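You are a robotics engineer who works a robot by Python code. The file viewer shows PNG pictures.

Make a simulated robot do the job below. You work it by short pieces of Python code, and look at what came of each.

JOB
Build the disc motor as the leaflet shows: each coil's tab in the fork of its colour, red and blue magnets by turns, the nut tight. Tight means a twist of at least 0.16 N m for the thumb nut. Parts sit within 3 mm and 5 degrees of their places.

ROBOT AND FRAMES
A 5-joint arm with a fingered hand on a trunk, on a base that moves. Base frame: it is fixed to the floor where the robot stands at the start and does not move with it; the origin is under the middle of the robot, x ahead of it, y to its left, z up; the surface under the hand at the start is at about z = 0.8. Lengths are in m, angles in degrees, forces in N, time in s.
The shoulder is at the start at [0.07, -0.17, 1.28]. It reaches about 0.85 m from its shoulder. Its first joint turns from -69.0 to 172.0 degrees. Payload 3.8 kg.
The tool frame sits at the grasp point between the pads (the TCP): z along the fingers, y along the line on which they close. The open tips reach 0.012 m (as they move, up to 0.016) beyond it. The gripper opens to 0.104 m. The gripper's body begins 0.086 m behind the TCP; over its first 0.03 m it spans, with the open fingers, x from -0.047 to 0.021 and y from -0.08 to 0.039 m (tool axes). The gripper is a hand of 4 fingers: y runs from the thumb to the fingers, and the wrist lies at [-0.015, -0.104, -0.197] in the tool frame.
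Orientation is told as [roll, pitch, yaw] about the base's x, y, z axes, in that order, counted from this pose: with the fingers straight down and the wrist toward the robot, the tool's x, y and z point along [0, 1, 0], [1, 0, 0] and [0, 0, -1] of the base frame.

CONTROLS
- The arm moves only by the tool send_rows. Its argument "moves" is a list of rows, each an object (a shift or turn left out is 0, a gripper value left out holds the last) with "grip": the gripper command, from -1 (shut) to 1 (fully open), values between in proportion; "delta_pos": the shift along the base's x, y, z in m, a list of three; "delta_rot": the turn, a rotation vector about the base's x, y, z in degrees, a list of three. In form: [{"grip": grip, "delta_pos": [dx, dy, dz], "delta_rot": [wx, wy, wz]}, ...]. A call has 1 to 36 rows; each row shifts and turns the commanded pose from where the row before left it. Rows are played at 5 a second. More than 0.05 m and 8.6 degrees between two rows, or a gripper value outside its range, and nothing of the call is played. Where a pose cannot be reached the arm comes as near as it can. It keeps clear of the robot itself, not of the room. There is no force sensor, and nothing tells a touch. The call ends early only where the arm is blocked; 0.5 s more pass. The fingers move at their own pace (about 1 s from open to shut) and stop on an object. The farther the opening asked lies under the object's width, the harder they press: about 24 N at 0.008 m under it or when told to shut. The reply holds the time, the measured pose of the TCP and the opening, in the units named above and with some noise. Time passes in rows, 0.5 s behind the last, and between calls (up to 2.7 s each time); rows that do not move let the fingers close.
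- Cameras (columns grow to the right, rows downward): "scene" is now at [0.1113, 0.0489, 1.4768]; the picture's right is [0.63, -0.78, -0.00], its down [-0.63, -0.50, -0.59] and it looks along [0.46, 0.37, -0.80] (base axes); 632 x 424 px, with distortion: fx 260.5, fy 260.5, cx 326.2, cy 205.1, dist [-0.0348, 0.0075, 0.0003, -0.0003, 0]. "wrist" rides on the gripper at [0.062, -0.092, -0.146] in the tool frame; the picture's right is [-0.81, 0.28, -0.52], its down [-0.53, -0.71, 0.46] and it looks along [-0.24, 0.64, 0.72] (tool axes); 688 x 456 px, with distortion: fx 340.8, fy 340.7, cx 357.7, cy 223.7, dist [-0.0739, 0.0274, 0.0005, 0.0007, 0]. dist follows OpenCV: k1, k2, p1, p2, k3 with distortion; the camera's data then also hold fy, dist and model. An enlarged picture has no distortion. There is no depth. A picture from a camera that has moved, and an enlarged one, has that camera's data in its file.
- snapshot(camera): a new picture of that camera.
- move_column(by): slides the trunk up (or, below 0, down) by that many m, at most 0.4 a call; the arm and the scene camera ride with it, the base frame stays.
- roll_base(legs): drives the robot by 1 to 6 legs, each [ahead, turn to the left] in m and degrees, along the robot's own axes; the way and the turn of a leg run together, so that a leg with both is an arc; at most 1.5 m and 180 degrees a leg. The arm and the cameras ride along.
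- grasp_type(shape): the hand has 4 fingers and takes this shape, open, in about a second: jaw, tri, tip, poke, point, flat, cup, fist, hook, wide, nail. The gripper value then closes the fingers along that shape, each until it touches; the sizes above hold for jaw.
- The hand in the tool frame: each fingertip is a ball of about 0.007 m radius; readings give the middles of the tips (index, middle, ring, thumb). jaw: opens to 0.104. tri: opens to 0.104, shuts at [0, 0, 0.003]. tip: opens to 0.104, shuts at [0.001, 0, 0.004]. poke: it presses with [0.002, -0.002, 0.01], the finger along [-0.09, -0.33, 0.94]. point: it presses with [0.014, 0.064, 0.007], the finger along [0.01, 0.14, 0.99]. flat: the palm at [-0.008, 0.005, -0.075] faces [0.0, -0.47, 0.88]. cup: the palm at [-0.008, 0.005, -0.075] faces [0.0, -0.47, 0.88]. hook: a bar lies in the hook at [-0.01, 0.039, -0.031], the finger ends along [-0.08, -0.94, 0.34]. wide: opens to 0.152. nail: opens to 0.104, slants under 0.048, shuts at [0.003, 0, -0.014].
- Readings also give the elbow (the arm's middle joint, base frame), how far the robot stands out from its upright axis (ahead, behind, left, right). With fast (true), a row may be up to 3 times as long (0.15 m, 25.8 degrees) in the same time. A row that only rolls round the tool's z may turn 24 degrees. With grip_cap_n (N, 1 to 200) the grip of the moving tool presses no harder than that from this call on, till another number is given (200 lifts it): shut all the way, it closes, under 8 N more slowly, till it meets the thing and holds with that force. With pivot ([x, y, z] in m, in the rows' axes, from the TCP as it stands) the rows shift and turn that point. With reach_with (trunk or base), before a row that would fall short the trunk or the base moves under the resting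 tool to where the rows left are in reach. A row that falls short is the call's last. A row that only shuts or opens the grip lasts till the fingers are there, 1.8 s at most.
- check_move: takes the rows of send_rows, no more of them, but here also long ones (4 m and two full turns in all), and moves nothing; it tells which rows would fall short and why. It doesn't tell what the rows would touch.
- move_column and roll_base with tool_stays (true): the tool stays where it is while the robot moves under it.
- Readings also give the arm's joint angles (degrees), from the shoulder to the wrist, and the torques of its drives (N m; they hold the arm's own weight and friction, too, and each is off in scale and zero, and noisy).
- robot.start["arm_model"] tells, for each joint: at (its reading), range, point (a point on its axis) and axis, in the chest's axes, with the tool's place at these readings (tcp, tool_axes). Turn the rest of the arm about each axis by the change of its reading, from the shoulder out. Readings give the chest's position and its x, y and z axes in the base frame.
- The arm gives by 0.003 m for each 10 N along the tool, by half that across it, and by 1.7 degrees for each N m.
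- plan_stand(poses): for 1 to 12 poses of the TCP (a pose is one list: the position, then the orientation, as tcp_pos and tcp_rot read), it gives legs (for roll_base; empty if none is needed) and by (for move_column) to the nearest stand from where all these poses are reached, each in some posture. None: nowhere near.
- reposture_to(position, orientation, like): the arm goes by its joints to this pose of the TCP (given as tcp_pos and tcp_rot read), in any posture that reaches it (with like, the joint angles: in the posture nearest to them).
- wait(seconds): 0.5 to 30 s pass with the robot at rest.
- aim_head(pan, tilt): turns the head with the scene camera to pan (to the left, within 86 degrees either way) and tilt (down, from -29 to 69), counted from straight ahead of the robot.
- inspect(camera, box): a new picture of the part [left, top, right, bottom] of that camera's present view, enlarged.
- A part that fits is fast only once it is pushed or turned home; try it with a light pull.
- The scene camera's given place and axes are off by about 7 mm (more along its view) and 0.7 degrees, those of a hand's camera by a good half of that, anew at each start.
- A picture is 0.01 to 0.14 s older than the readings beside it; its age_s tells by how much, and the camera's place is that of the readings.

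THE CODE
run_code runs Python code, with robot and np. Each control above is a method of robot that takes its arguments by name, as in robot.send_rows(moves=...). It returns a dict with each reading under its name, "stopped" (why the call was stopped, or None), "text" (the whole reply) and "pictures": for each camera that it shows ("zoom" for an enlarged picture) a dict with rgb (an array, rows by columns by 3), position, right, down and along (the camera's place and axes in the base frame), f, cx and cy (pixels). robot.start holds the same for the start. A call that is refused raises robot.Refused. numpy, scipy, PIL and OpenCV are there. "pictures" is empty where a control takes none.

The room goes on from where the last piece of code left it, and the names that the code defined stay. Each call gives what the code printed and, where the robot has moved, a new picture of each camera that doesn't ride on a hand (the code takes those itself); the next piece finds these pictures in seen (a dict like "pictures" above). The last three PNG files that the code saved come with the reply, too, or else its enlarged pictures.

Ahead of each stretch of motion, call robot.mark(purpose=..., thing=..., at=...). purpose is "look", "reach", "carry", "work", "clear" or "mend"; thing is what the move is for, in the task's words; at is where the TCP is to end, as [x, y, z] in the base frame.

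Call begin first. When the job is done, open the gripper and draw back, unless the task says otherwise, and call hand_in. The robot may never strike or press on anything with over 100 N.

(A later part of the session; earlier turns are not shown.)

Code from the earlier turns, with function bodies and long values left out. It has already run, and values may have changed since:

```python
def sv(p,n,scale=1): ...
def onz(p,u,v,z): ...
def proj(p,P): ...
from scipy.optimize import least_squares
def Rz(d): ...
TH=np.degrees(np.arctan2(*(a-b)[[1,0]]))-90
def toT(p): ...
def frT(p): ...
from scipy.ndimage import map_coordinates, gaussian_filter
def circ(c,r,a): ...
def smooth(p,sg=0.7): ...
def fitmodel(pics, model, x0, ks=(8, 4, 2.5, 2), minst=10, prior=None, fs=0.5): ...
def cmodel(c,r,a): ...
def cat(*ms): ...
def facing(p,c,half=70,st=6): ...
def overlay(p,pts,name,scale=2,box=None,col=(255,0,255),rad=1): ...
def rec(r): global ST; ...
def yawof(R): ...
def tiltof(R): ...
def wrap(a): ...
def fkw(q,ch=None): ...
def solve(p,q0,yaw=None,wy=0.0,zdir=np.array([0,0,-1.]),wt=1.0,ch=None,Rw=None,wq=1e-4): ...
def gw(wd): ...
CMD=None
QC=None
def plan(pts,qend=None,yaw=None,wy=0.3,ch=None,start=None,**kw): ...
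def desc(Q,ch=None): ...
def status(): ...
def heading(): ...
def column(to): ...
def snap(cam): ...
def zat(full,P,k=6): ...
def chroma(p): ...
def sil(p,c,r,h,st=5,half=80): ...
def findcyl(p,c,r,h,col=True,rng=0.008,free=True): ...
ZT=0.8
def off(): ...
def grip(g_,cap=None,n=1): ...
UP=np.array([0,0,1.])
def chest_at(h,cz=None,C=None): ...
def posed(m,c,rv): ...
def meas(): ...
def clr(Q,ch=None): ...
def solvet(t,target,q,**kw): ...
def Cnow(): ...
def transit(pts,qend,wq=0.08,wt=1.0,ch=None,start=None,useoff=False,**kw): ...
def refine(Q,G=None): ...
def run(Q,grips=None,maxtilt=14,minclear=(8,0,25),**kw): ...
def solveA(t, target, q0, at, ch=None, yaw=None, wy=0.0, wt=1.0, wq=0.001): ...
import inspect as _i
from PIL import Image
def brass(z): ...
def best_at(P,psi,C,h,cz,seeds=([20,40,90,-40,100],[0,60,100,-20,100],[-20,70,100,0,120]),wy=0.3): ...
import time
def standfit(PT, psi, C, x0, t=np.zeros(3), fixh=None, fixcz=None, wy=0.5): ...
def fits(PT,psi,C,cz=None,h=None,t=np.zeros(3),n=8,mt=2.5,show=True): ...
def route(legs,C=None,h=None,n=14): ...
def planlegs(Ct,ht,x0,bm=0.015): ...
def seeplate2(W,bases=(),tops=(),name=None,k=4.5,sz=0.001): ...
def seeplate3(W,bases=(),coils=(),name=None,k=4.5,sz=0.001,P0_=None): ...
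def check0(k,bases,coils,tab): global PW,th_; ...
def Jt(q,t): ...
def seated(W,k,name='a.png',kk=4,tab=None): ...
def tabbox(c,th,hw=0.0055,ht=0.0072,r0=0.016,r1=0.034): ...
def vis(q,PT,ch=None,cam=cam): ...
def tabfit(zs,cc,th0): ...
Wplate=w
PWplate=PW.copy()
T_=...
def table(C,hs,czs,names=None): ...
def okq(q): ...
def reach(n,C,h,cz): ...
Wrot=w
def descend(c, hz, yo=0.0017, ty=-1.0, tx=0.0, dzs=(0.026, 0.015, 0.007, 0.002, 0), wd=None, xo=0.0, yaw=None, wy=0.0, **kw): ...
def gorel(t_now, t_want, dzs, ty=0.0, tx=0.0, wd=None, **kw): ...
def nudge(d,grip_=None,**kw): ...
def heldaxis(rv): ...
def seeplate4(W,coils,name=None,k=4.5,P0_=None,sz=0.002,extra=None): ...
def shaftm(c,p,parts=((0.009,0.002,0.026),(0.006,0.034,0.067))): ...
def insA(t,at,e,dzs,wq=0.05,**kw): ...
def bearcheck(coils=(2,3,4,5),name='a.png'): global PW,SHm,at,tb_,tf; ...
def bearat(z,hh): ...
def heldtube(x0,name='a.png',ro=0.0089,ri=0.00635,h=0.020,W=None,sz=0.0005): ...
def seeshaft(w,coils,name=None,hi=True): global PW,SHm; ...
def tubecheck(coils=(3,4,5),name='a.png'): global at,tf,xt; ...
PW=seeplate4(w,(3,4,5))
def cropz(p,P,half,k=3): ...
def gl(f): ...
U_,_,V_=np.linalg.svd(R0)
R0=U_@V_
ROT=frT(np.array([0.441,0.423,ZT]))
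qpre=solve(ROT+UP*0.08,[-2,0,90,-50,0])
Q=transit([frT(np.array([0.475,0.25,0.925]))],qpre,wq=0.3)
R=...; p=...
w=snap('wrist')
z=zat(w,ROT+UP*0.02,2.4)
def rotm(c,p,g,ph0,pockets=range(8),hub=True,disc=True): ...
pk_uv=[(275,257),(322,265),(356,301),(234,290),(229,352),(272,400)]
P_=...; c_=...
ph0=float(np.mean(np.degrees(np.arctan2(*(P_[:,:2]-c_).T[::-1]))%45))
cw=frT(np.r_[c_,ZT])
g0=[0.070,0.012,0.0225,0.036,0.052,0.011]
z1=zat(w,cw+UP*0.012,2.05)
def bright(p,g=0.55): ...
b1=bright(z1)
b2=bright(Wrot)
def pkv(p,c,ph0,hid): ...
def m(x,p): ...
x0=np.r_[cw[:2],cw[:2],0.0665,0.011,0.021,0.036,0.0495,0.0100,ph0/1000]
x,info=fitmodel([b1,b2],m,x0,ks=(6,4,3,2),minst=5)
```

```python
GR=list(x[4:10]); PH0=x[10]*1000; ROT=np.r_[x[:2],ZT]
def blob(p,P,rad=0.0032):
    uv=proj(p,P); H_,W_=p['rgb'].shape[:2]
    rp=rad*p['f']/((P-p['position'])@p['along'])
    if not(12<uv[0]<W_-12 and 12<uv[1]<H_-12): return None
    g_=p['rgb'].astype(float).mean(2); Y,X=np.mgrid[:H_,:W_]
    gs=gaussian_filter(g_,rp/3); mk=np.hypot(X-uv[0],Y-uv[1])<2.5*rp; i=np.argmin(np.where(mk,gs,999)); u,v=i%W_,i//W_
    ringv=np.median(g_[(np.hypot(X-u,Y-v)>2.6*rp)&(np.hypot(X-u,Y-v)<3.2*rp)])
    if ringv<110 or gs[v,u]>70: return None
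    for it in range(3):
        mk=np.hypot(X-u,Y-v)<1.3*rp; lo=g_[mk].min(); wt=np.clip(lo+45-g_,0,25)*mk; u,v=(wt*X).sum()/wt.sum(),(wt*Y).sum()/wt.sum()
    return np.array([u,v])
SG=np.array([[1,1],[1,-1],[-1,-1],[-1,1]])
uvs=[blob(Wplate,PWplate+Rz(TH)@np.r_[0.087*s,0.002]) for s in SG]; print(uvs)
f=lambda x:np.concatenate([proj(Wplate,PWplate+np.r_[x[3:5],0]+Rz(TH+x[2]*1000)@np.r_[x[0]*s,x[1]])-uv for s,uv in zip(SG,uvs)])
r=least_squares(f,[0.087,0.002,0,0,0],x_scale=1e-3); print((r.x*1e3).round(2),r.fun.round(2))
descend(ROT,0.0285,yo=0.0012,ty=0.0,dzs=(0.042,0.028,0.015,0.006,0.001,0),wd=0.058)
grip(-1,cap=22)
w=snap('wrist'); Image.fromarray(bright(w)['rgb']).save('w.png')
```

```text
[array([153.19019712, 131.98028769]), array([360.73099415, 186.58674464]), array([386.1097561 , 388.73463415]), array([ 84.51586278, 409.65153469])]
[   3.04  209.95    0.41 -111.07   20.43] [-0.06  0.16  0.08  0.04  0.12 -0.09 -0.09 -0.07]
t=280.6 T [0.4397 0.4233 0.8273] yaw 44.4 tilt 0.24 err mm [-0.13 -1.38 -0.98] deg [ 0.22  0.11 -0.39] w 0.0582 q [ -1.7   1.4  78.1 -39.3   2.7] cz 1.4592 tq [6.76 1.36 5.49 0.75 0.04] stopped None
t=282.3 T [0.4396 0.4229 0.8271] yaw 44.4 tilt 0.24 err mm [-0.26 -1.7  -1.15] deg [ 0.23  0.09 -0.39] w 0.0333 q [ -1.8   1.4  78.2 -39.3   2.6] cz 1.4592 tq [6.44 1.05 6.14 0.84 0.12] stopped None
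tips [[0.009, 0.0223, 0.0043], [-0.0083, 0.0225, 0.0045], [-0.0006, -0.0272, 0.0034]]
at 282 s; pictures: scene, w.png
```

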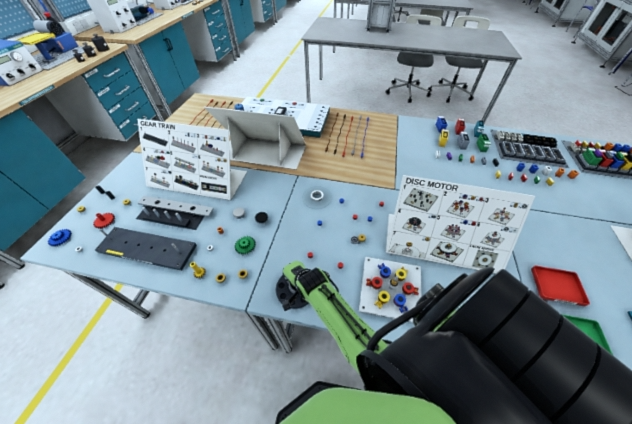

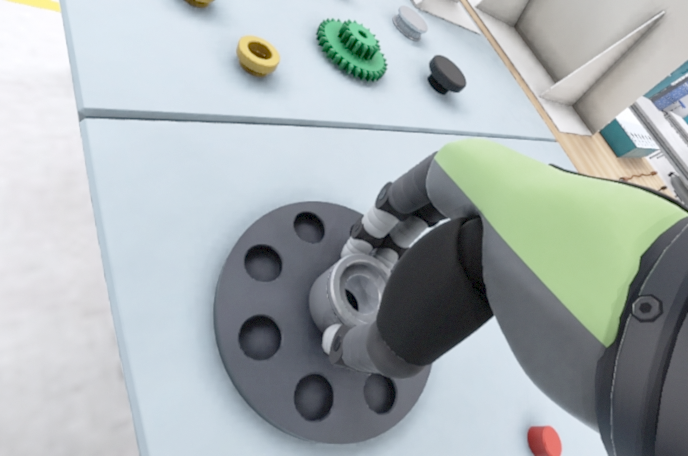

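```python
f=lambda x:np.concatenate([proj(Wplate,PWplate+Rz(TH+x[2]*1000)@np.r_[x[0]*s,x[1]])-uv for s,uv in zip(SG,uvs)])
r=least_squares(f,[0.087,0.002,0],x_scale=1e-3); print('screws',(r.x*1e3).round(2),r.fun.round(2)); SCR=r.x.copy()
def heldrotor(x0,name='a.png',W=None):
    # x: foot in tool (3), tilt (2, /30), phase (deg/1000, relative to tool yaw)
    W=W or snap('wrist'); ph,Rh=meas(); z=bright(zat(W,ph+Rh@np.array([0.012,-0.012,0.02]),1.9)); yw=yawof(Rh)-TH
    def full(x,p):
        c=ph+Rh@x[:3]; A,B=rotm(c,p,GR,yw+x[5]*1000); return posed((A-c,B-c),c,x[3:5]*30)
    A,_=full(np.array(x0),z); t=(A-ph)@Rh; uv=proj(z,A)
    hid=(t[:,0]<-0.004)&(t[:,1]>-0.035)|(t[:,0]<-0.03)|((np.abs(t[:,0]+0.004)<0.014)&(t[:,1]>0.012)&(t[:,1]<0.045))|((t[:,0]<0.002)&(t[:,1]>-0.042)&(t[:,1]<0))
    m=lambda x,p: tuple(v[~hid] for v in full(x,p))
    x,info=fitmodel(z,m,x0,ks=(10,6,4,2),minst=5)
    print('rotor foot',(x[:3]*1e3).round(2),'tilt',toT(np.r_[np.degrees(x[3:5]*30),0]).round(2)[:2],'phase %.1f'%((yw+x[5]*1000)%45),info)
    if name: overlay(z,m(x,z)[0],name,1.4)
    return x
ph,Rh=meas(); xr=heldrotor([0,-0.0015,0.0275,0,0,(PH0-(yawof(Rh)-TH))/1000],None)
robot.mark(purpose="carry",thing="rotor",at=[float(x) for x in PW+UP*0.056])
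run(plan([CMD[0]+UP*0.04],acc=0.006,end=0.006,step=0.02)); print(ST['fingertips'])
xr=heldrotor(xr)
```

```text
screws [86.42  3.16  0.4 ] [0.04 0.21 0.16 0.1  0.2  0.   0.   0.01]
rotor foot [-1.33 -1.02 27.53] tilt [ 0.04 -0.16] phase 2.2 {'med': 0.29, 'n': 160, 'inl': 0.79}
t=284.0 T [0.4392 0.423  0.8679] yaw 44.4 tilt 0.26 err mm [-0.71 -0.81  0.02] deg [ 0.27 -0.01 -0.28] w 0.0308 q [ -3.8   1.6  88.7 -47.8   2.8] cz 1.459 tq [7.14 1.26 7.4  1.12 0.12] stopped None
[[0.0099, 0.0224, 0.0033], [-0.0103, 0.0227, 0.0043], [-0.0245, -0.0054, -0.0651], [-0.0013, -0.0262, 0.003]]
rotor foot [-1.81 -1.09 28.14] tilt [-0.05  0.06] phase 3.6 {'med': 0.25, 'n': 157, 'inl': 0.82}
at 284 s; pictures: scene, a.png
```

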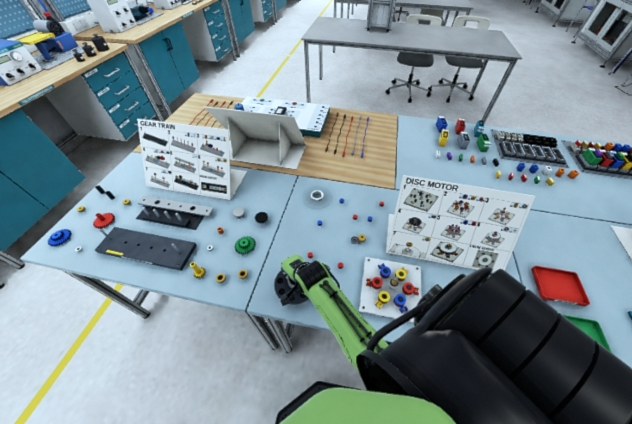

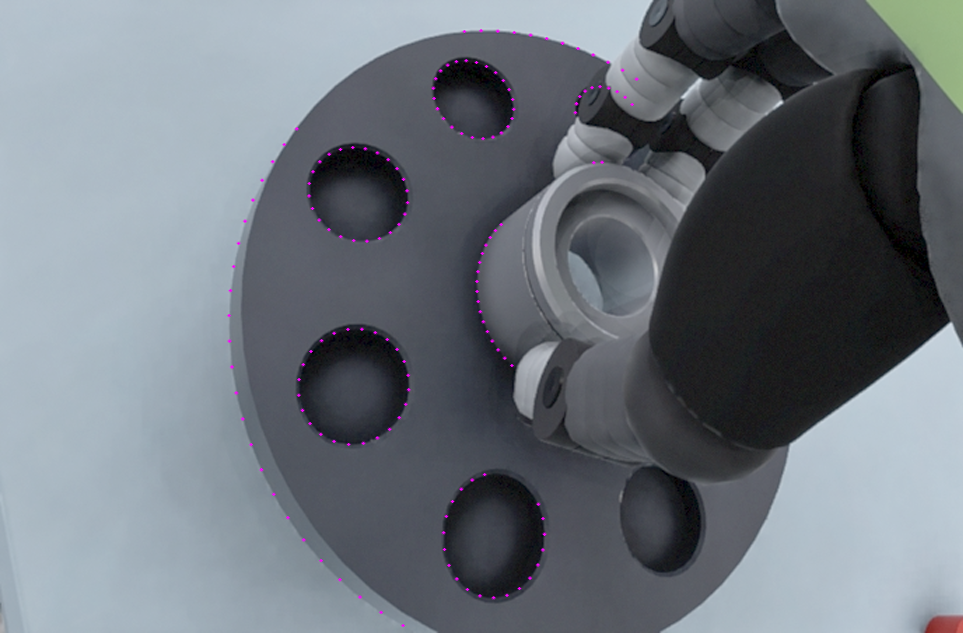

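```python
at=heldaxis(xr[3:5]*30); tf=xr[:3].copy(); print(np.degrees(at[:2]))
SH=frT(np.array([0.5052,0.103,0.8135]))
qe=solveA(tf,SH+UP*0.100,[-46,57,108,-36,76],at,wq=0.03); p,R=fkw(qe); print(qe.round(1),round(yawof(R)-TH,1),'axis %.2f'%np.degrees(np.arccos(min(1,-(R@at)[2]))))
Q=transit([frT(np.array([0.452,0.36,0.915])),frT(np.array([0.478,0.23,0.951]))],qe,wq=0.2,step=0.035,acc=0.007)
an=np.radians(np.arange(0,360,10)); disc=np.vstack([np.c_[r*np.cos(an),r*np.sin(an),np.zeros(36)] for r in (0.068,0.05,0.03,0.01)])+tf
for q in Q:
    p,R=fkw(q); D=p+disc@R.T; near=np.linalg.norm((D-SH)[:,:2],axis=1)<0.03
    print(q.round(0),toT(p).round(3),round(yawof(R)-TH),round(tiltof(R),1),clr([q]),'over tip %.0f'%((D[near,2].min()-0.9)*1e3) if near.any() else '')
```

```text
[-0.18817614 -0.24939515]
[-49.9  63.4 106.4 -24.7  73.2] 34.1 axis 0.23
[ -4.   2.  90. -49.   3.] [0.441 0.419 0.871] 44 0.1 [332. 261.  87.] 
[ -5.   3.  93. -50.   5.] [0.443 0.41  0.878] 43 0.2 [326. 257.  94.] 
[ -7.   5.  96. -52.   8.] [0.445 0.395 0.889] 41 0.4 [318. 247. 105.] 
[-10.   7. 101. -54.  12.] [0.449 0.375 0.903] 38 0.6 [302. 235. 118.] 
[-13.  11. 106. -56.  18.] [0.454 0.348 0.917] 35 1.0 [279. 218. 132.] 
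[-16.  15. 110. -57.  25.] [0.46  0.318 0.927] 31 1.3 [255. 195. 142.] 
[-20.  21. 113. -57.  32.] [0.467 0.287 0.935] 27 1.6 [232. 173. 150.] 
[-24.  26. 115. -57.  40.] [0.473 0.257 0.943] 24 2.1 [212. 146. 158.] 
[-28.  33. 116. -55.  49.] [0.479 0.226 0.948] 22 2.7 [194. 119. 162.] 
[-33.  40. 116. -50.  56.] [0.486 0.194 0.948] 23 3.3 [178.  90. 162.] over tip 19
[-39.  48. 114. -42.  63.] [0.492 0.164 0.946] 26 3.4 [164.  62. 160.] over tip 15
[-44.  55. 111. -34.  67.] [0.498 0.14  0.944] 30 2.8 [156.  44. 159.] over tip 14
[-47.  59. 109. -28.  70.] [0.501 0.122 0.943] 33 1.6 [150.  35. 158.] over tip 14
[-49.  62. 107. -26.  72.] [0.504 0.11  0.942] 34 0.6 [147.  34. 158.] over tip 14
[-50.  63. 106. -25.  73.] [0.505 0.105 0.942] 34 0.2 [145.  34. 158.] over tip 13
at 284 s; pictures: none, as the robot has not moved
```

```python
run(Q,minclear=(30,0,20)); print(ST['fingertips'])
def seescrews(w,P0_=None,sz=0.002,verbose=True):
    P_=PW if P0_ is None else P0_; pos=lambda P,s: P+Rz(TH+SCR[2]*1000)@np.r_[SCR[0]*s,SCR[1]]
    obs=[(s,blob(w,pos(P_,s))) for s in SG]; obs=[(s,uv) for s,uv in obs if uv is not None]
    f=lambda x:np.r_[np.concatenate([proj(w,pos(x,s))-uv for s,uv in obs])/0.15,(x[2]-0.8138)/sz]
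    r=least_squares(f,P_,x_scale=1e-3)
    if verbose: print('screws',[tuple(s) for s,_ in obs],toT(r.x).round(4),(r.fun[:-1]*0.15).round(2))
    return r.x
w=snap('wrist'); Image.fromarray(bright(w,0.8)['rgb']).save('w.png')
xr=heldrotor(xr,None,W=w); PW=seescrews(w); ph,Rh=meas(); print('foot - plate',(toT(ph+Rh@xr[:3]-PW)*1e3).round(2))
s=snap('scene'); sv(zat(s,PW+UP*0.07,6),'b.png',1.3)
```

```text
t=288.0 T [0.504  0.1032 0.9407] yaw 34.0 tilt 0.31 err mm [-0.53 -2.87 -3.28] deg [ 0.14 -0.04 -0.15] w 0.0307 q [-49.5  62.3 105.9 -24.1  72.3] cz 1.4614 tq [1.4  9.17 3.38 0.37 0.07] stopped None
[[0.0082, 0.0211, 0.0043], [-0.0094, 0.0228, 0.0038], [-0.0245, -0.0054, -0.0651], [0.0001, -0.0261, 0.0028]]
rotor foot [-2.23 -1.21 28.43] tilt [0.3  0.22] phase 36.0 {'med': 0.24, 'n': 155, 'inl': 0.84}
screws [(np.int64(-1), np.int64(1))] [0.5044 0.1013 0.8138] [0. 0.]
foot - plate [-0.22 -0.47 98.5 ]
at 288 s; pictures: scene, w.png, b.png
```

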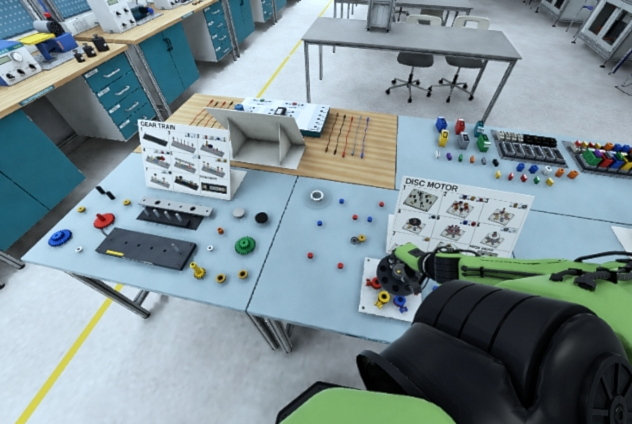

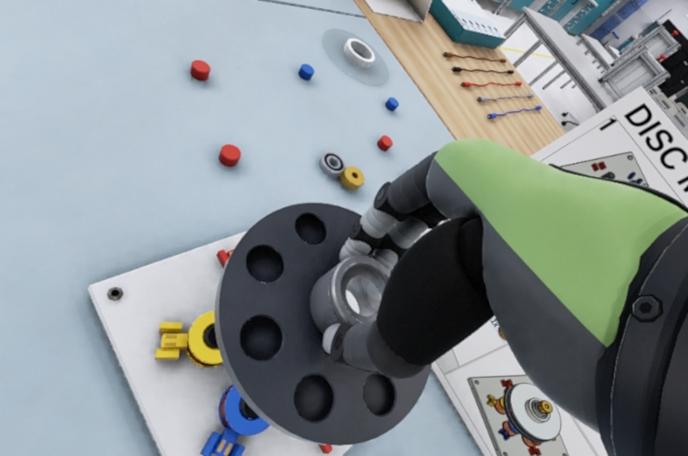

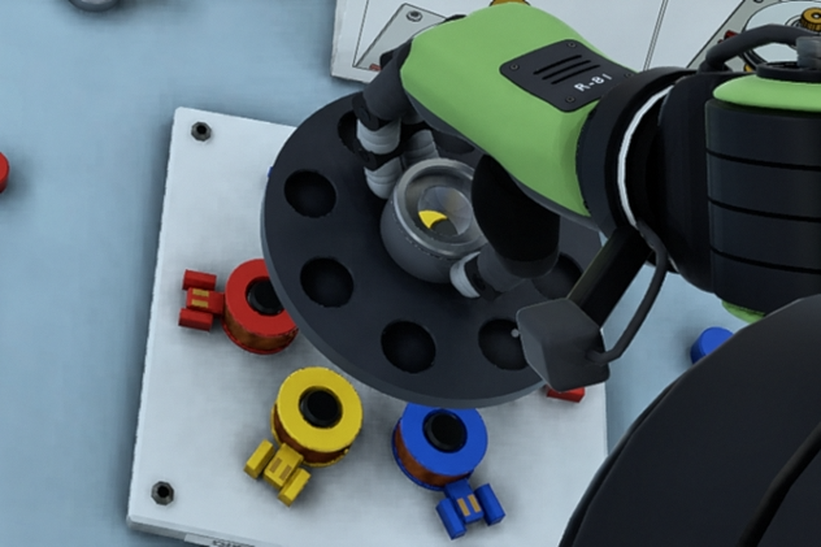

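```python
robot.mark(purpose="work",thing="rotor",at=[float(x) for x in PW+UP*0.056])
column(ST['chest position'][2]-0.046); print(status())
def rotcheck(name='a.png'):
    global xr,PW,at,tf
    w=snap('wrist'); xr=heldrotor(xr,None,W=w); PW=seescrews(w); ph,Rh=meas(); e=ph+Rh@xr[:3]-PW; print('foot - plate',(toT(e)*1e3).round(2))
    at=heldaxis(xr[3:5]*30); tf=xr[:3].copy()
    z=bright(zat(w,ph,4),0.7); overlay(z,np.vstack([circ(PW+UP*0.0865,0.003,np.arange(0,360,20.)),circ(PW+UP*0.07,0.005,np.arange(0,360,20.))]),name,1.2)
    return e
e=rotcheck()
s=snap('scene'); sv(zat(s,PW+UP*0.07,6),'b.png',1.3)
```

```text
cz [-0.0853, 0.1845, 1.4164] None t 289.2
t=289.2 T [0.5036 0.1044 0.8952] yaw 33.9 tilt 0.48 err mm [-0.01 -1.18 -1.05] deg [ 0.01  0.2  -0.14] w 0.0307 q [-49.4  62.3 105.9 -24.2  72.3] cz 1.4164 tq [1.31 9.15 3.05 0.53 0.05] stopped None
None
rotor foot [-2.17 -1.26 28.38] tilt [0.5  0.36] phase 35.9 {'med': 0.25, 'n': 154, 'inl': 0.84}
screws [(np.int64(1), np.int64(1)), (np.int64(1), np.int64(-1)), (np.int64(-1), np.int64(1))] [0.504  0.1019 0.8144] [ 0.04  0.09  0.16 -0.61 -0.16  0.37]
foot - plate [-0.23  0.26 52.37]
at 289 s; pictures: scene, a.png, b.png
```

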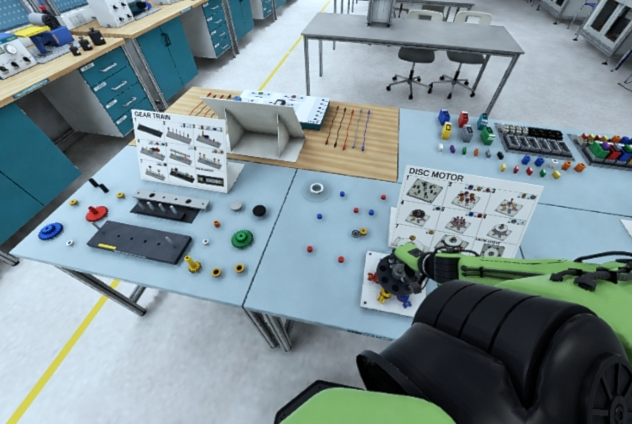

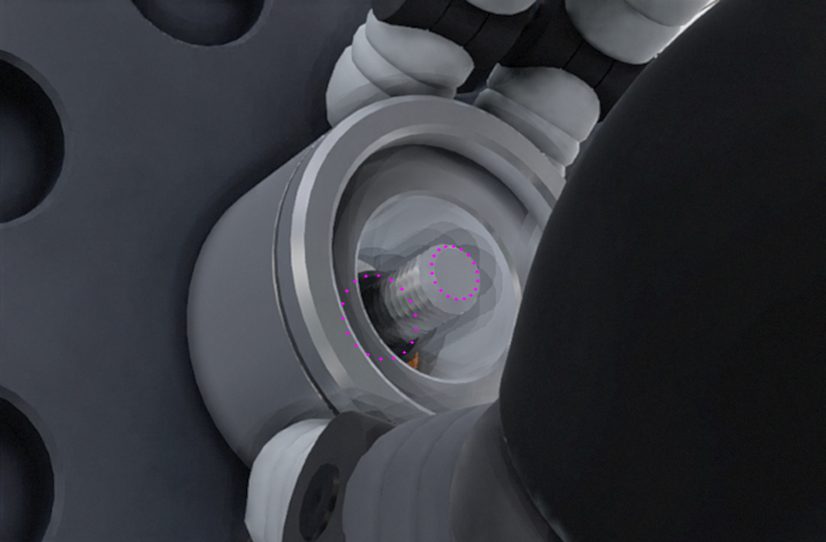

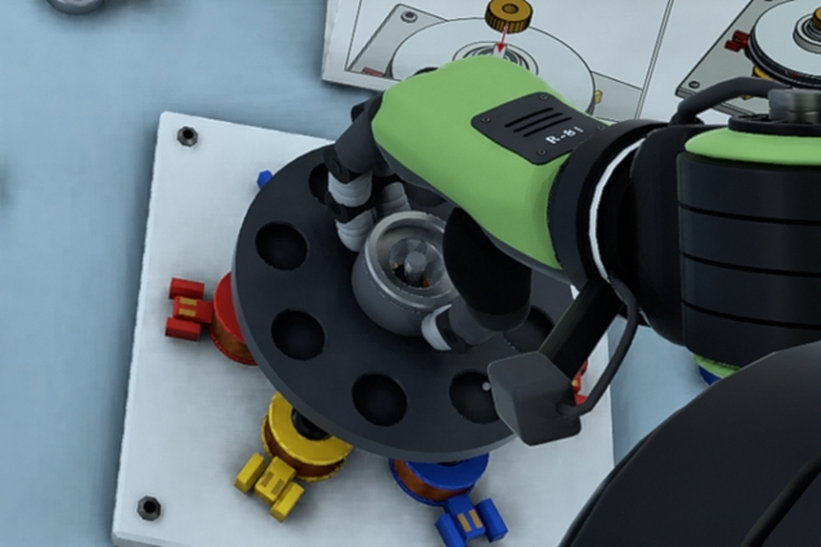

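```python
column(ST['chest position'][2]-0.011); print(status()); e=rotcheck()
assert e[2]<0.0432
e[:2]*=0.5
Q=insA(tf,at*0.5+0.5*(CMD[1].T@(-UP)),e,[0.039,0.0365,0.034,0.0315],wq=0.2)
run(Q,minclear=(30,-40,20)); e=rotcheck()
```

```text
cz [-0.0839, 0.1855, 1.4045] None t 290.1
t=290.1 T [0.5044 0.105  0.8841] yaw 33.9 tilt 0.49 err mm [-0.09 -0.65  0.1 ] deg [ 0.02  0.06 -0.16] w 0.0306 q [-49.5  62.3 105.9 -24.1  72.3] cz 1.4045 tq [1.18 9.12 3.07 0.51 0.07] stopped None
None
rotor foot [-2.17 -1.31 28.3 ] tilt [0.46 0.34] phase 35.9 {'med': 0.28, 'n': 155, 'inl': 0.82}
screws [(np.int64(1), np.int64(1)), (np.int64(1), np.int64(-1)), (np.int64(-1), np.int64(1))] [0.5047 0.1031 0.814 ] [-0.03  0.1   0.14 -0.36 -0.09  0.18]
foot - plate [-0.15 -0.36 41.76]
   0.039 [-48.7  60.9 105.7 -24.8  71.4] yaw 33.2 axis 0.40
   0.0365 [-48.   59.7 105.5 -25.6  71. ] yaw 32.0 axis 0.51
   0.034 [-47.3  58.5 105.4 -26.6  70.8] yaw 30.6 axis 0.59
   0.0315 [-46.6  57.2 105.3 -27.8  70.7] yaw 29.1 axis 0.64
t=291.3 T [0.5036 0.103  0.8749] yaw 29.1 tilt 0.90 err mm [-0.85 -2.81  1.18] deg [ 0.13  0.1  -0.01] w 0.03 q [-46.6  57.4 105.  -27.4  70.8] cz 1.4045 tq [0.86 9.47 3.8  0.46 0.12] stopped None
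rotor foot [-2.31 -1.17 28.43] tilt [ 1.3  -0.43] phase 31.8 {'med': 0.31, 'n': 152, 'inl': 0.78}
screws [(np.int64(1), np.int64(1)), (np.int64(-1), np.int64(1))] [0.5042 0.1016 0.8152] [-0.15 -0.35  0.09  0.22]
foot - plate [-0.24 -0.83 31.24]
at 291 s; pictures: scene, a.png
```

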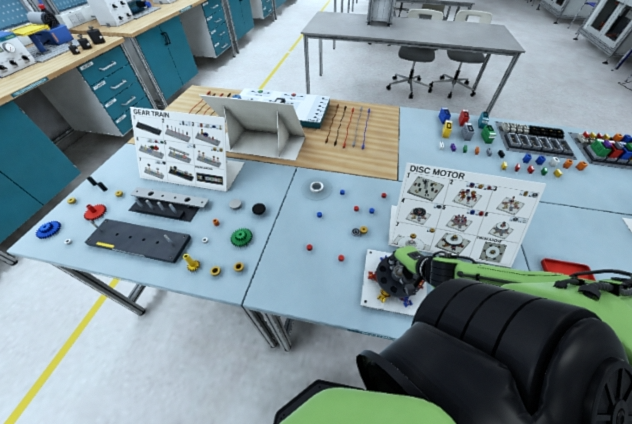

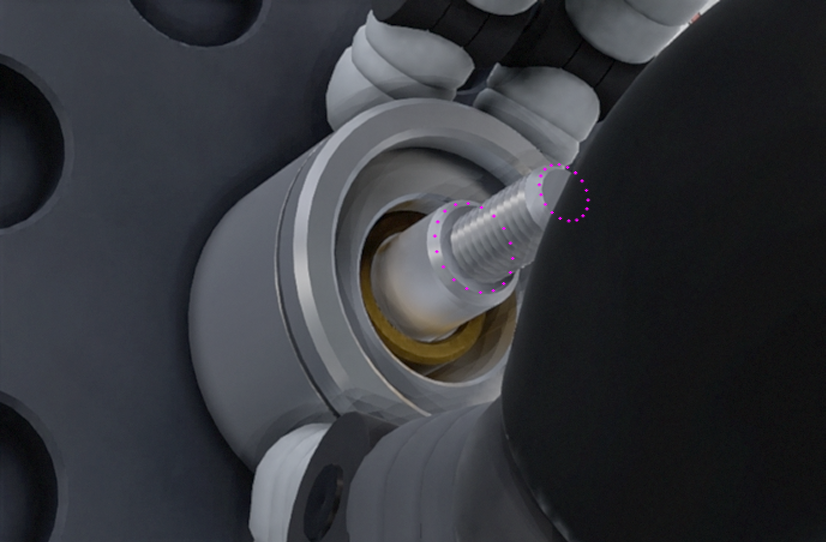

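```python
column(ST['chest position'][2]-0.006); print(status(),ST['fingertips']); e=rotcheck()
```

```text
cz [-0.0859, 0.1845, 1.3979] None t 291.9
t=291.9 T [0.5049 0.1057 0.8703] yaw 29.2 tilt 0.97 err mm [ 1.1  -1.15  0.25] deg [ 0.03  0.05 -0.01] w 0.0302 q [-46.8  57.9 105.6 -27.8  71.4] cz 1.3979 tq [-0.76  8.39  3.02  0.48 -0.01] stopped None
None [[0.0082, 0.0211, 0.0043], [-0.0094, 0.0228, 0.0038], [-0.0245, -0.0054, -0.0651], [-0.0008, -0.0263, 0.003]]
rotor foot [-3.46 -1.59 27.55] tilt [-0.38 -0.59] phase 32.6 {'med': 0.32, 'n': 151, 'inl': 0.83}
screws [(np.int64(1), np.int64(1)), (np.int64(-1), np.int64(1))] [0.5052 0.1023 0.8141] [ 0.08  0.21 -0.05 -0.13]
foot - plate [ 0.25 -0.01 28.63]
at 292 s; pictures: scene, a.png
```

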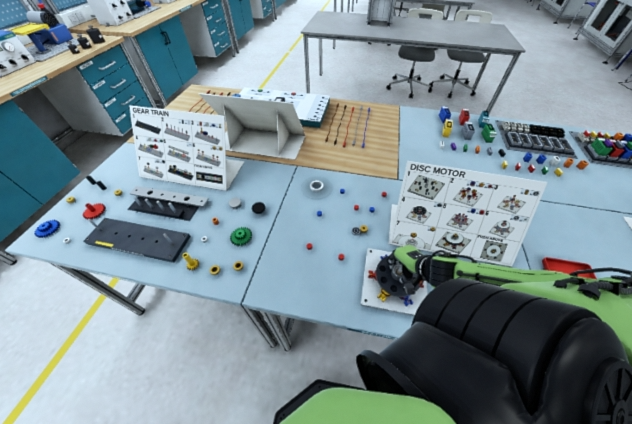

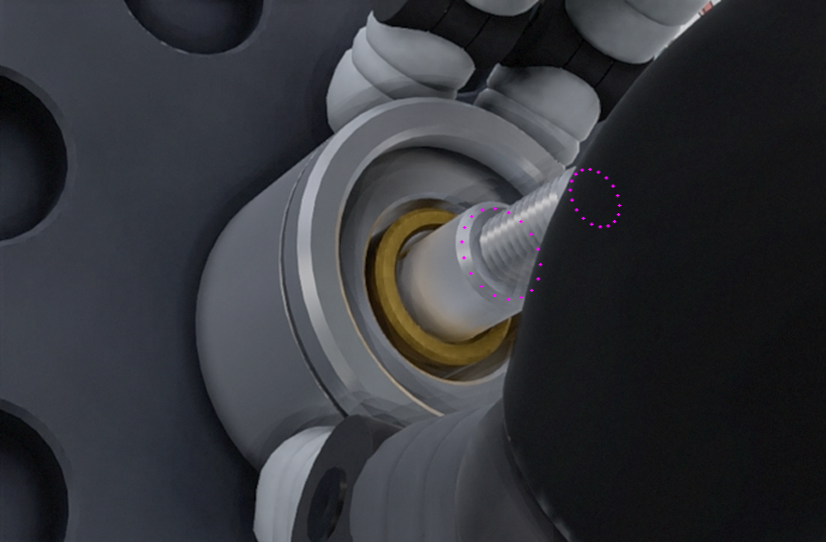

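```python
robot.mark(purpose="clear",thing="rotor",at=[float(x) for x in np.array(ST['tcp_pos'])+UP*0.055])
p=CMD[0].copy()-UP*0.0015
grip(gw(0.054))
p=CMD[0].copy(); Q=[];q=QC
for dz in (0.006,0.018,0.034,0.048,0.055):
    q=solve(p+UP*dz,q,wq=0.15); Q.append(q)
desc(np.array(Q))
run(Q,minclear=(30,-40,20))
def seerotor(W,ph0,name='a.png',k=2.3,pockets=range(8),z0=0.028):
    ph,Rh=meas(); z=bright(zat(W,PW+UP*0.038,k))
    def m(x,p): return rotm(np.r_[x[:3]],p,GR,x[3]*1000,pockets=pockets)
    x,info=fitmodel(z,m,[*(PW+UP*z0),ph0/1000],ks=(10,6,4,2),minst=5); print('rotor',toT(x[:3]).round(4),'phase %.1f'%(x[3]*1000),info)
    if name: overlay(z,m(x,z)[0],name,1.4)
    return x[:3],x[3]*1000
w=snap('wrist'); PW=seescrews(w); ROT,PH=seerotor(w,32.6); print((toT(ROT-PW)*1e3).round(2))
```

```text
t=293.2 T [0.505  0.1053 0.8687] yaw 29.1 tilt 0.97 err mm [ 1.19 -1.58 -1.42] deg [ 0.02  0.03 -0.03] w 0.054 q [-46.6  57.5 105.1 -27.4  71. ] cz 1.3984 tq [0.03 8.91 3.   0.32 0.06] stopped None
tips [[0.0087, 0.0342, 0.0045], [-0.0091, 0.0341, 0.0041], [0.0007, -0.0361, 0.0032]]
[0.5038 0.1069 0.8761] yaw 29.4 tilt 0.5 [-47.6  59.5 107.  -29.1  72.7]
[0.5038 0.1069 0.8881] yaw 31.4 tilt 0.8 [-50.4  64.8 108.9 -29.   76.6]
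[0.5038 0.1069 0.9041] yaw 21.5 tilt 1.9 [-51.5  67.9 114.2 -40.1  87.7]
[0.5038 0.1069 0.9181] yaw 10.9 tilt 1.1 [-51.1  68.4 118.5 -50.6  96.8]
[0.5038 0.1069 0.9251] yaw 6.4 tilt 0.4 [-51.   68.7 120.4 -55.  100.7]
t=295.2 T [0.5034 0.1047 0.9227] yaw 6.2 tilt 0.45 err mm [-0.25 -2.07 -2.48] deg [-0.09  0.04 -0.18] w 0.0539 q [-50.8  68.3 119.9 -54.8 100.3] cz 1.3984 tq [1.35 9.07 2.56 0.12 0.07] stopped None
screws [(np.int64(1), np.int64(1)), (np.int64(-1), np.int64(1))] [0.5039 0.1024 0.8145] [ 0.07  0.07 -0.05 -0.04]
rotor [0.5039 0.1021 0.8418] phase 32.7 {'med': 0.29, 'n': 273, 'inl': 0.9}
[-0.01 -0.36 27.35]
at 295 s; pictures: scene, a.png
```

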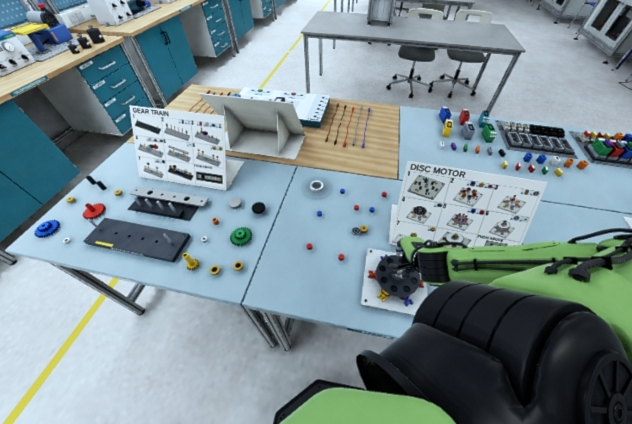

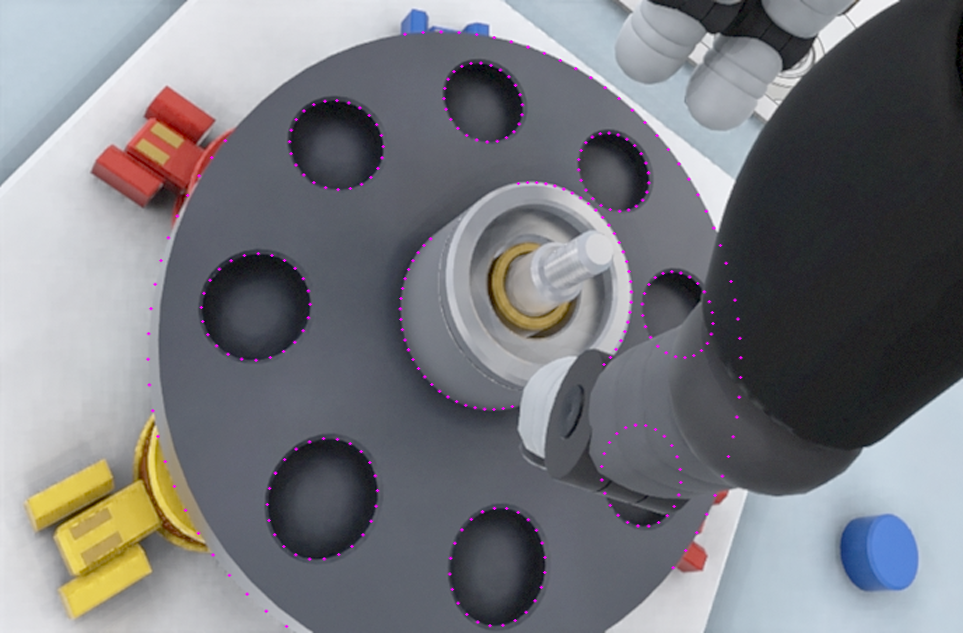

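```python
PKZ=0.8138+0.038+0.0125
def pocketT(th): return np.array([0.5045+0.05*np.cos(np.radians(th)),0.1022+0.05*np.sin(np.radians(th)),PKZ])
def hubok(th,psi):
    f=abs(wrap(th+180-psi)); return 55<=f<=138
def family(PT_,C,h,psis,mt=0.8):
    out={}; x=np.r_[h,142,-30,40,105,-45,60]
    for psi in psis:
        x2,e,tl,dy=standfit(PT_,psi,C,x,fixh=h,wy=0.5)
        if not(e<0.3 and tl<mt and abs(dy)<3):
            x3,e3,tl3,dy3=standfit(PT_,psi,C,np.r_[h,140,-20,35,100,-80,110],fixh=h,wy=0.5)
            if e3<0.3 and tl3<tl: x2,e,tl,dy=x3,e3,tl3,dy3
        if e<0.3 and tl<mt and abs(dy)<3: out[psi]=x2; x=x2
    return out
C=Cnow();h=heading(); t0=time.time()
for k in range(8):
    th=wrap(32.6+45*k); f=family(pocketT(th),C,h,range(40,-121,-10))
    print('%4.0f'%th,' '.join('%d:%.3f%s'%(p_,x[1]/100,'*' if hubok(th,p_) else '') for p_,x in f.items()))
for n in ('mb4',):
    f=family(np.array(T_[n]),C,h,range(40,-141,-10)); print(n,' '.join('%d:%.3f'%(p_,x[1]/100) for p_,x in f.items()))
print(time.time()-t0)
```

```text
33 40:1.338 30:1.332 20:1.319 10:1.307 0:1.435 -10:1.403* -20:1.384* -30:1.371* -40:1.360* -50:1.354* -60:1.354* -70:1.362* -80:1.382* -90:1.417* -100:1.465
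  78 40:1.330 30:1.320* 20:1.303* 10:1.290* 0:1.381* -10:1.356* -20:1.338* -30:1.323* -40:1.309* -50:1.307 -100:1.432
 123 40:1.351* 30:1.350* 20:1.347* 10:1.339* 0:1.331* -10:1.321 -20:1.310 -30:1.299 -40:1.288 -100:1.444
 168 40:1.400 30:1.436 -10:1.306 -20:1.313 -30:1.313 -40:1.312 -50:1.314 -90:1.424* -100:1.475*
-147 40:1.428 30:1.465 -20:1.334 -30:1.348* -40:1.357* -50:1.367* -60:1.382* -70:1.404* -80:1.436* -90:1.475*
-102 40:1.422 30:1.442 20:1.475* -10:1.343* -20:1.374* -30:1.389* -40:1.400* -50:1.412* -60:1.428* -70:1.450 -80:1.475
 -57 40:1.394* 30:1.402* 20:1.409* 10:1.422* 0:1.391* -10:1.410* -20:1.414 -30:1.417 -40:1.421 -50:1.428 -60:1.439 -70:1.456 -80:1.475
 -12 40:1.362* 30:1.361* 20:1.354 10:1.336 0:1.322 -10:1.432 -20:1.418 -30:1.410 -40:1.406 -50:1.406 -60:1.411* -70:1.423* -80:1.443* -90:1.473*
mb4 40:1.377 30:1.395 20:1.416 10:1.448 -20:1.369 -30:1.413 -40:1.437 -50:1.457 -60:1.475
17.638680696487427
at 295 s; pictures: none, as the robot has not moved
```

```python
def bestpose(PT_,psis,cz=None,h=None,C=None,th=None,t=np.zeros(3)):
    ch=chest_at(heading() if h is None else h,cz,C); P=frT(PT_); out=[]; q=np.array([-30,40,105,-45,60.])
    for psi in psis:
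        if th is not None and not hubok(th,psi): continue
        c=[]
        for s in (q,[-25,35,100,-80,110],[10,22,70,-45,35]):
            q_=solvet(t,P,np.array(s,float),yaw=psi+TH,wy=0.5,ch=ch) if np.any(t) else solve(P,s,yaw=psi+TH,wy=0.5,ch=ch); p,R=fkw(q_,ch)
            if np.linalg.norm(p+R@t-P)<3e-4 and abs(wrap(yawof(R)-TH-psi))<4 and q_[0]>-63 and q_[1]>-8 and abs(q_[3])<112: c.append((tiltof(R),wrap(yawof(R)-TH),q_))
        if c: b=min(c,key=lambda v:v[0]); out.append(b); q=b[2]
    return sorted(out,key=lambda v:v[0])
for cz in (1.398,1.37):
  print(cz)
  for k in range(8):
    th=wrap(32.6+45*k); o=bestpose(pocketT(th),range(50,-101,-10),cz,th=th)
    print('%5.0f'%th,' | '.join('psi %.0f tilt %.1f %s'%(b[1],b[0],b[2].round(0).astype(int)) for b in o[:3]))
  for n in ('mb4','mr2','mr1','mb1','mb3','mr3'):
    o=bestpose(np.r_[T_[n][:2],0.814],range(40,-51,-10),cz); print(n,' | '.join('psi %.0f tilt %.1f %s'%(b[1],b[0],b[2].round(0).astype(int)) for b in o[:3]))
```

```text
1.398
   33 psi -10 tilt 0.3 [-26  42 104 -64  80] | psi -80 tilt 0.8 [  -2   30   88 -108  122] | psi -89 tilt 0.8 [   2   29   84 -112  128]
   78 psi 1 tilt 0.8 [-29  40 109 -60  72] | psi 9 tilt 0.9 [-32  42 108 -52  68] | psi -8 tilt 2.4 [-26  38 109 -67  77]
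  123 psi 20 tilt 0.1 [-39  45 112 -45  64] | psi 11 tilt 1.6 [-37  42 113 -52  69] | psi 28 tilt 1.9 [-41  47 110 -37  60]
  168 psi 48 tilt 1.7 [-52  57 107 -16  55] | psi -72 tilt 3.2 [ -19   29  108 -108  123]
 -147 psi -70 tilt 0.4 [ -23   33  108 -104  125] | psi -61 tilt 1.1 [-27  35 110 -98 119] | psi -78 tilt 2.1 [ -20   32  106 -109  130]
 -102 psi -40 tilt 0.2 [-35  44 110 -81 110] | psi -30 tilt 0.6 [-38  47 110 -73 106] | psi -50 tilt 1.1 [-31  41 108 -88 114]
  -57 psi -0 tilt 0.0 [-44  56 104 -46  92] | psi 30 tilt 0.5 [-50  64  97 -18  77] | psi -10 tilt 0.5 [-40  53 105 -55  95]
  -12 psi -60 tilt 0.9 [-13  36  96 -95 111] | psi -69 tilt 1.6 [  -9   35   92 -101  116] | psi -79 tilt 2.7 [  -5   33   89 -105  122]
mb4 psi 30 tilt 0.1 [-47  56  72   5  69] | psi -29 tilt 0.7 [-41  50  88 -49 110] | psi -20 tilt 0.8 [-44  52  87 -41 105]
mr2 psi 19 tilt 0.4 [ -6  21  87 -49  36]
mr1 psi 29 tilt 0.2 [ 10  11  72 -47  19]
mb1 psi 22 tilt 10.1 [42 17 11 -8 19]
mb3 
mr3 
1.37
   33 psi -30 tilt 0.0 [-20  40 108 -84  92] | psi -70 tilt 0.5 [  -5   33   98 -109  115] | psi -40 tilt 0.7 [-17  38 106 -91  97]
   78 psi -0 tilt 0.5 [-31  44 114 -64  76] | psi -10 tilt 0.9 [-28  41 114 -72  80] | psi 9 tilt 1.9 [-34  47 114 -56  73]
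  123 psi 20 tilt 0.2 [-43  51 117 -48  71] | psi 10 tilt 0.9 [-40  48 118 -56  75] | psi 29 tilt 1.2 [-46  55 116 -39  68]
  168 psi 51 tilt 3.8 [-58  71 112 -19  67]
 -147 psi -50 tilt 0.2 [-32  40 118 -96 115] | psi -60 tilt 0.9 [ -28   37  116 -103  120] | psi -40 tilt 1.0 [-36  43 119 -89 111]
 -102 psi -20 tilt 0.2 [-47  56 116 -68 109] | psi -11 tilt 1.3 [-51  61 115 -60 108] | psi -29 tilt 1.4 [-42  52 116 -76 111]
  -57 psi -0 tilt 0.1 [-50  65 109 -48 103] | psi -9 tilt 1.5 [-46  61 110 -56 104] | psi 8 tilt 1.9 [-53  70 108 -41 100]
  -12 psi 30 tilt 1.6 [-49  68 101 -22  81] | psi 39 tilt 2.0 [-50  70  98 -13  76] | psi -60 tilt 2.9 [ -13   38  101 -100  111]
mb4 psi -20 tilt 0.3 [-50  59  93 -44 114] | psi 42 tilt 1.2 [-53  63  73  14  67] | psi -28 tilt 1.7 [-48  56  94 -50 117]
mr2 psi 18 tilt 0.9 [ -7  23  94 -55  37] | psi 13 tilt 1.6 [ -6  22  93 -58  42]
mr1 psi 29 tilt 0.4 [  9  12  79 -53  19]
mb1 psi 18 tilt 0.6 [ 41  17  26 -32  21]
mb3 psi -9 tilt 0.5 [ 41  31  12 -28  40]
mr3 psi 2 tilt 5.9 [ 43  27  11 -18  33]
at 295 s; pictures: none, as the robot has not moved
```

```python
MAG={n:frT(np.r_[T_[n][:2],ZT]) for n in T_ if n[0]=='m'}
def pathto(qe,via,wq=0.3,grips=None,minclear=(20,10,20),maxtilt=14,show=False,**kw):
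    Q=transit([frT(np.array(v)) for v in via],qe,wq=wq,**kw); j=np.abs(np.diff(np.vstack([QC,Q]),axis=0)).max()
    if show or j>20:
        for q in Q:
            p,R=fkw(q); print(q.round(0),toT(p).round(3),round(yawof(R)-TH),round(tiltof(R),1),clr([q]))
    assert j<=20
    print('rows',len(Q),'clear',clr(Q),'max tilt %.1f'%max(tiltof(fkw(q)[1]) for q in Q))
    g=None if grips is None else [gw(grips[0]+(grips[1]-grips[0])*min(1,i/max(1,len(Q)-4))) for i in range(len(Q))]
    run(Q,g,minclear=minclear,maxtilt=maxtilt); return Q
def seemag(n,name='a.png',W=None):
    W=W or snap('wrist'); z=zat(W,MAG[n]+UP*0.006,5); c,r_,h_,info=findcyl(z,MAG[n],0.010,0.012,rng=0.008)
    print(n,toT(c).round(4),'r %.2f h %.2f'%(r_*1e3,h_*1e3),{k:v for k,v in info.items() if k!='pts'}); MAG[n]=c
    if name: overlay(z,info['pts'],name,1)
    return W
robot.mark(purpose="reach",thing="blue magnet",at=[float(x) for x in MAG['mb4']+UP*0.014])
qg=solve(MAG['mb4']+UP*0.014,[-47,56,72,5,69],yaw=30+TH,wy=0.3)
qpre=solve(MAG['mb4']+UP*0.05,qg,yaw=25+TH,wy=0.1); print(qpre.round(1),tiltof(fkw(qpre)[1]),yawof(fkw(qpre)[1])-TH)
pathto(qpre,[(0.518,0.02,0.915)],grips=(0.054,0.036),show=True,minclear=(20,0,20))
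w=seemag('mb4'); Image.fromarray(w['rgb']).save('w.png')
```

```text
[-53.9  64.3  72.1  19.2  63.3] 0.49635804340625145 48.14929058930866
[-52.  69. 120. -56. 102.] [0.505 0.102 0.925] 5 0.6 [139.  23. 141.]
[-53.  71. 119. -57. 106.] [0.507 0.087 0.923] 3 1.9 [137.  24. 139.]
[-56.  73. 118. -59. 111.] [0.511 0.062 0.92 ] -2 3.9 [132.  36. 136.]
[-58.  74. 116. -59. 115.] [0.516 0.033 0.914] -5 5.9 [124.  56. 129.]
[-60.  75. 111. -54. 116.] [0.521 0.007 0.9  ] -5 7.2 [113.  78. 117.]
[-61.  75.  78.  24.  62.] [ 0.526 -0.016  0.881] 64 3.9 [102.  67.  99.]
[-57.  69.  76.  20.  63.] [ 0.53  -0.034  0.864] 55 2.1 [87. 88. 81.]
[-55.  65.  73.  20.  63.] [ 0.532 -0.045  0.854] 50 0.7 [ 80. 102.  70.]
[-54.  64.  72.  19.  63.] [ 0.533 -0.049  0.85 ] 48 0.5 [ 77. 107.  66.]
Traceback (most recent call last):
  File "code189", line 19, in <module>
    pathto(qpre,[(0.518,0.02,0.915)],grips=(0.054,0.036),show=True,minclear=(20,0,20))
    ~~~~~~^^^^^^^^^^^^^^^^^^^^^^^^^^^^^^^^^^^^^^^^^^^^^^^^^^^^^^^^^^^^^^^^^^^^^^^^^^^^
  File "code189", line 7, in pathto
    assert j<=20
           ^^^^^
AssertionError
at 295 s; pictures: none, as the robot has not moved
```

```python
def hoverq(qg,dz,wq=0.25):
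    p=fkw(qg)[0]; q=qg
    return solve(p+UP*dz,qg,wq=wq)
def qinfo(q):
    p,R=fkw(q); return '%s %s yaw %.0f tilt %.1f'%(q.round(1),toT(p).round(3),yawof(R)-TH,tiltof(R))
qg=solve(MAG['mb4']+UP*0.014,[-42,51,88,-45,107],yaw=-25+TH,wy=0.05); print(qinfo(qg))
qpre=hoverq(qg,0.036); print(qinfo(qpre))
pathto(qpre,[(0.518,0.02,0.91)],wq=0.8,grips=(0.054,0.036),show=True,minclear=(20,0,20))
w=seemag('mb4'); Image.fromarray(w['rgb']).save('w.png')
```

```text
[-42.5  51.   87.6 -45.  107.7] [ 0.533 -0.049  0.814] yaw -25 tilt 0.0
[-51.4  60.2  95.5 -46.4 115.6] [ 0.533 -0.049  0.85 ] yaw -21 tilt 1.1
[-51.  69. 120. -56. 102.] [0.505 0.102 0.924] 5 0.7 [139.  23. 141.]
[-52.  70. 119. -57. 104.] [0.507 0.087 0.922] 3 2.2 [137.  24. 138.]
[-54.  70. 118. -59. 107.] [0.511 0.062 0.917] -1 4.4 [131.  34. 133.]
[-55.  70. 115. -60. 111.] [0.516 0.034 0.91 ] -6 6.1 [123.  54. 125.]
[-56.  69. 111. -58. 113.] [0.521 0.008 0.897] -10 6.1 [112.  72. 112.]
[-55.  67. 105. -53. 115.] [ 0.526 -0.015  0.88 ] -14 4.2 [98. 89. 95.]
[-54.  63. 100. -49. 116.] [ 0.53  -0.034  0.863] -18 2.2 [87. 98. 79.]
[-52.  61.  97. -47. 116.] [ 0.532 -0.045  0.853] -21 1.1 [80. 94. 69.]
[-51.  60.  95. -46. 116.] [ 0.533 -0.049  0.85 ] -21 1.1 [77. 92. 66.]
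rows 9 clear [77. 23. 66.] max tilt 6.1
t=297.6 T [ 0.5337 -0.0498  0.8478] yaw -21.5 tilt 1.02 err mm [ 0.58 -0.84 -2.25] deg [ 0.06 -0.02 -0.24] w 0.0382 q [-50.8  59.5  94.7 -46.1 114.9] cz 1.3984 tq [-1.63  9.84  1.84 -0.32  0.1 ] stopped None
mb4 [ 0.5336 -0.0492  0.8001] r 10.01 h 11.91 {'med': 0.12, 'n': 68, 'inl': 1.0}
at 298 s; pictures: scene, a.png, w.png
```

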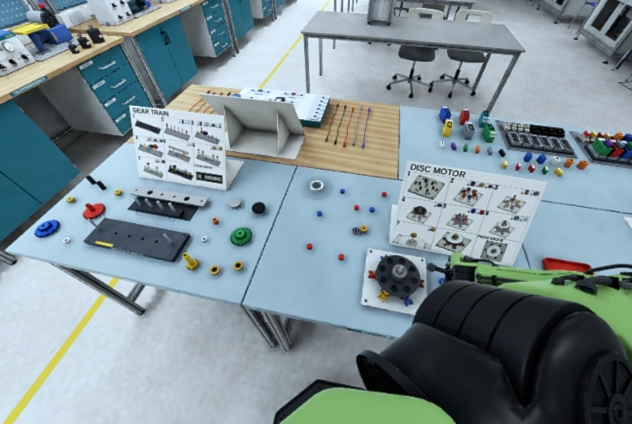

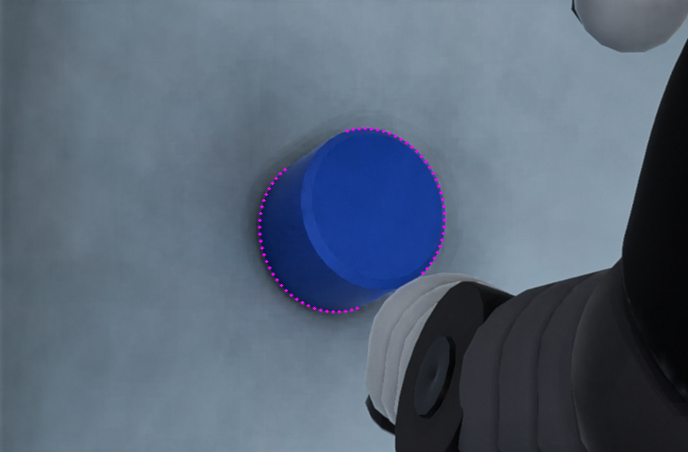

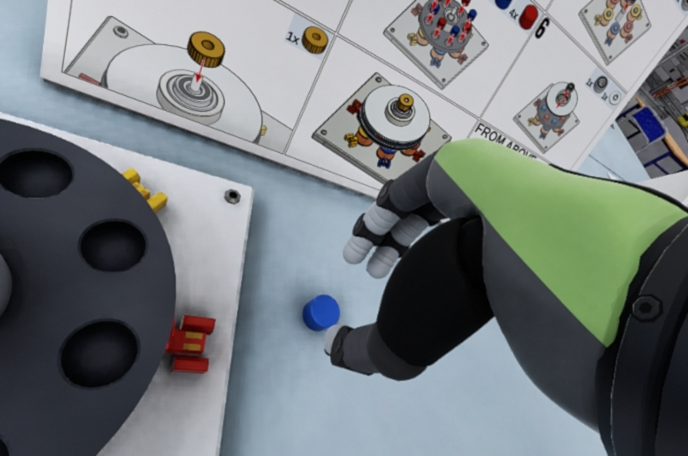

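```python
s=snap('scene'); r=robot.inspect(camera='scene',box=[435,190,535,260]); Image.fromarray(r['pictures']['zoom']['rgb']).resize((1264,848),Image.BICUBIC).save('b.png')
def magmodel(x,p,ph,Rh,ro=0.010,h=0.012):
    foot=ph+Rh@x[:3]; a=Rh@np.array([x[3]*30,x[4]*30,1.0]); a/=np.linalg.norm(a); top=foot-a*h
    d=p['position']-top; u=d-a*(d@a); u/=np.linalg.norm(u); v=np.cross(a,u)
    def ring(c,r,an):
        f=lambda an:c+r*(np.cos(np.radians(an))[:,None]*u+np.sin(np.radians(an))[:,None]*v)
        return f(an),f(an+0.5)
    ms=[ring(top+a*0.001,ro,np.arange(93,268,4.)),ring(foot-a*0.001,ro,np.arange(-82,83,4.))]
    an=np.degrees(np.arccos(ro/(d@u)))
    for s_ in (1,-1):
        e=ro*(np.cos(np.radians(an))*u+s_*np.sin(np.radians(an))*v); A=top+e+a*np.linspace(0.002,h-0.002,10)[:,None]; ms.append((A,A+a*1e-4))
    return cat(*ms)
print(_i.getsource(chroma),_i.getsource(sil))
def downto(c,hz,dzs=(0.026,0.016,0.008,0.003,0.0008,0),wd=0.031,yo=0.001,wq=0.03):
    o=off(); t=np.array([0,-yo,hz]); Q=[];q=QC
    for dz in dzs:
        q=solveA(t,c-o+UP*dz,q,[0,0,1],wq=wq); Q.append(q)
    print(qinfo(Q[-1])); run(Q,[gw(wd)]*len(Q),minclear=(15,5,12))
downto(MAG['mb4'],0.0138)
w=snap('wrist'); ph,Rh=meas(); z=zat(w,ph+Rh@np.array([0,0,0.007]),6)
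overlay(z,magmodel(np.r_[Rh.T@(MAG['mb4']-ph),0,0],z,ph,Rh)[0],'a.png',1.3); print(ST['tcp_pos'],ST['fingertips'])
```

```text
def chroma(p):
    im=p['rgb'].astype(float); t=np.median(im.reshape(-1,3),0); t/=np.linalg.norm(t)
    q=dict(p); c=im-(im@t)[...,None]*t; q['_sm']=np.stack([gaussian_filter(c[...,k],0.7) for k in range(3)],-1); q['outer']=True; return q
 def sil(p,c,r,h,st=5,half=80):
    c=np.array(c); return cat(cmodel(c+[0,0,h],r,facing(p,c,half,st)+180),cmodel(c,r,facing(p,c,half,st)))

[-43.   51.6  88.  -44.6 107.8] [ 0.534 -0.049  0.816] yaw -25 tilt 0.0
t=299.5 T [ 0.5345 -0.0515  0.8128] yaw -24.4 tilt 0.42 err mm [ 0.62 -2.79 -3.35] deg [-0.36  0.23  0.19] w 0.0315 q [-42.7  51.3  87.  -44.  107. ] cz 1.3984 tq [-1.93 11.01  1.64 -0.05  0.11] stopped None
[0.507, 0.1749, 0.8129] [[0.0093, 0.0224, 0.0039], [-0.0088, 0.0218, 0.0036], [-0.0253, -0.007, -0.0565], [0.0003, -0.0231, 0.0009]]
at 300 s; pictures: scene, b.png, a.png
```

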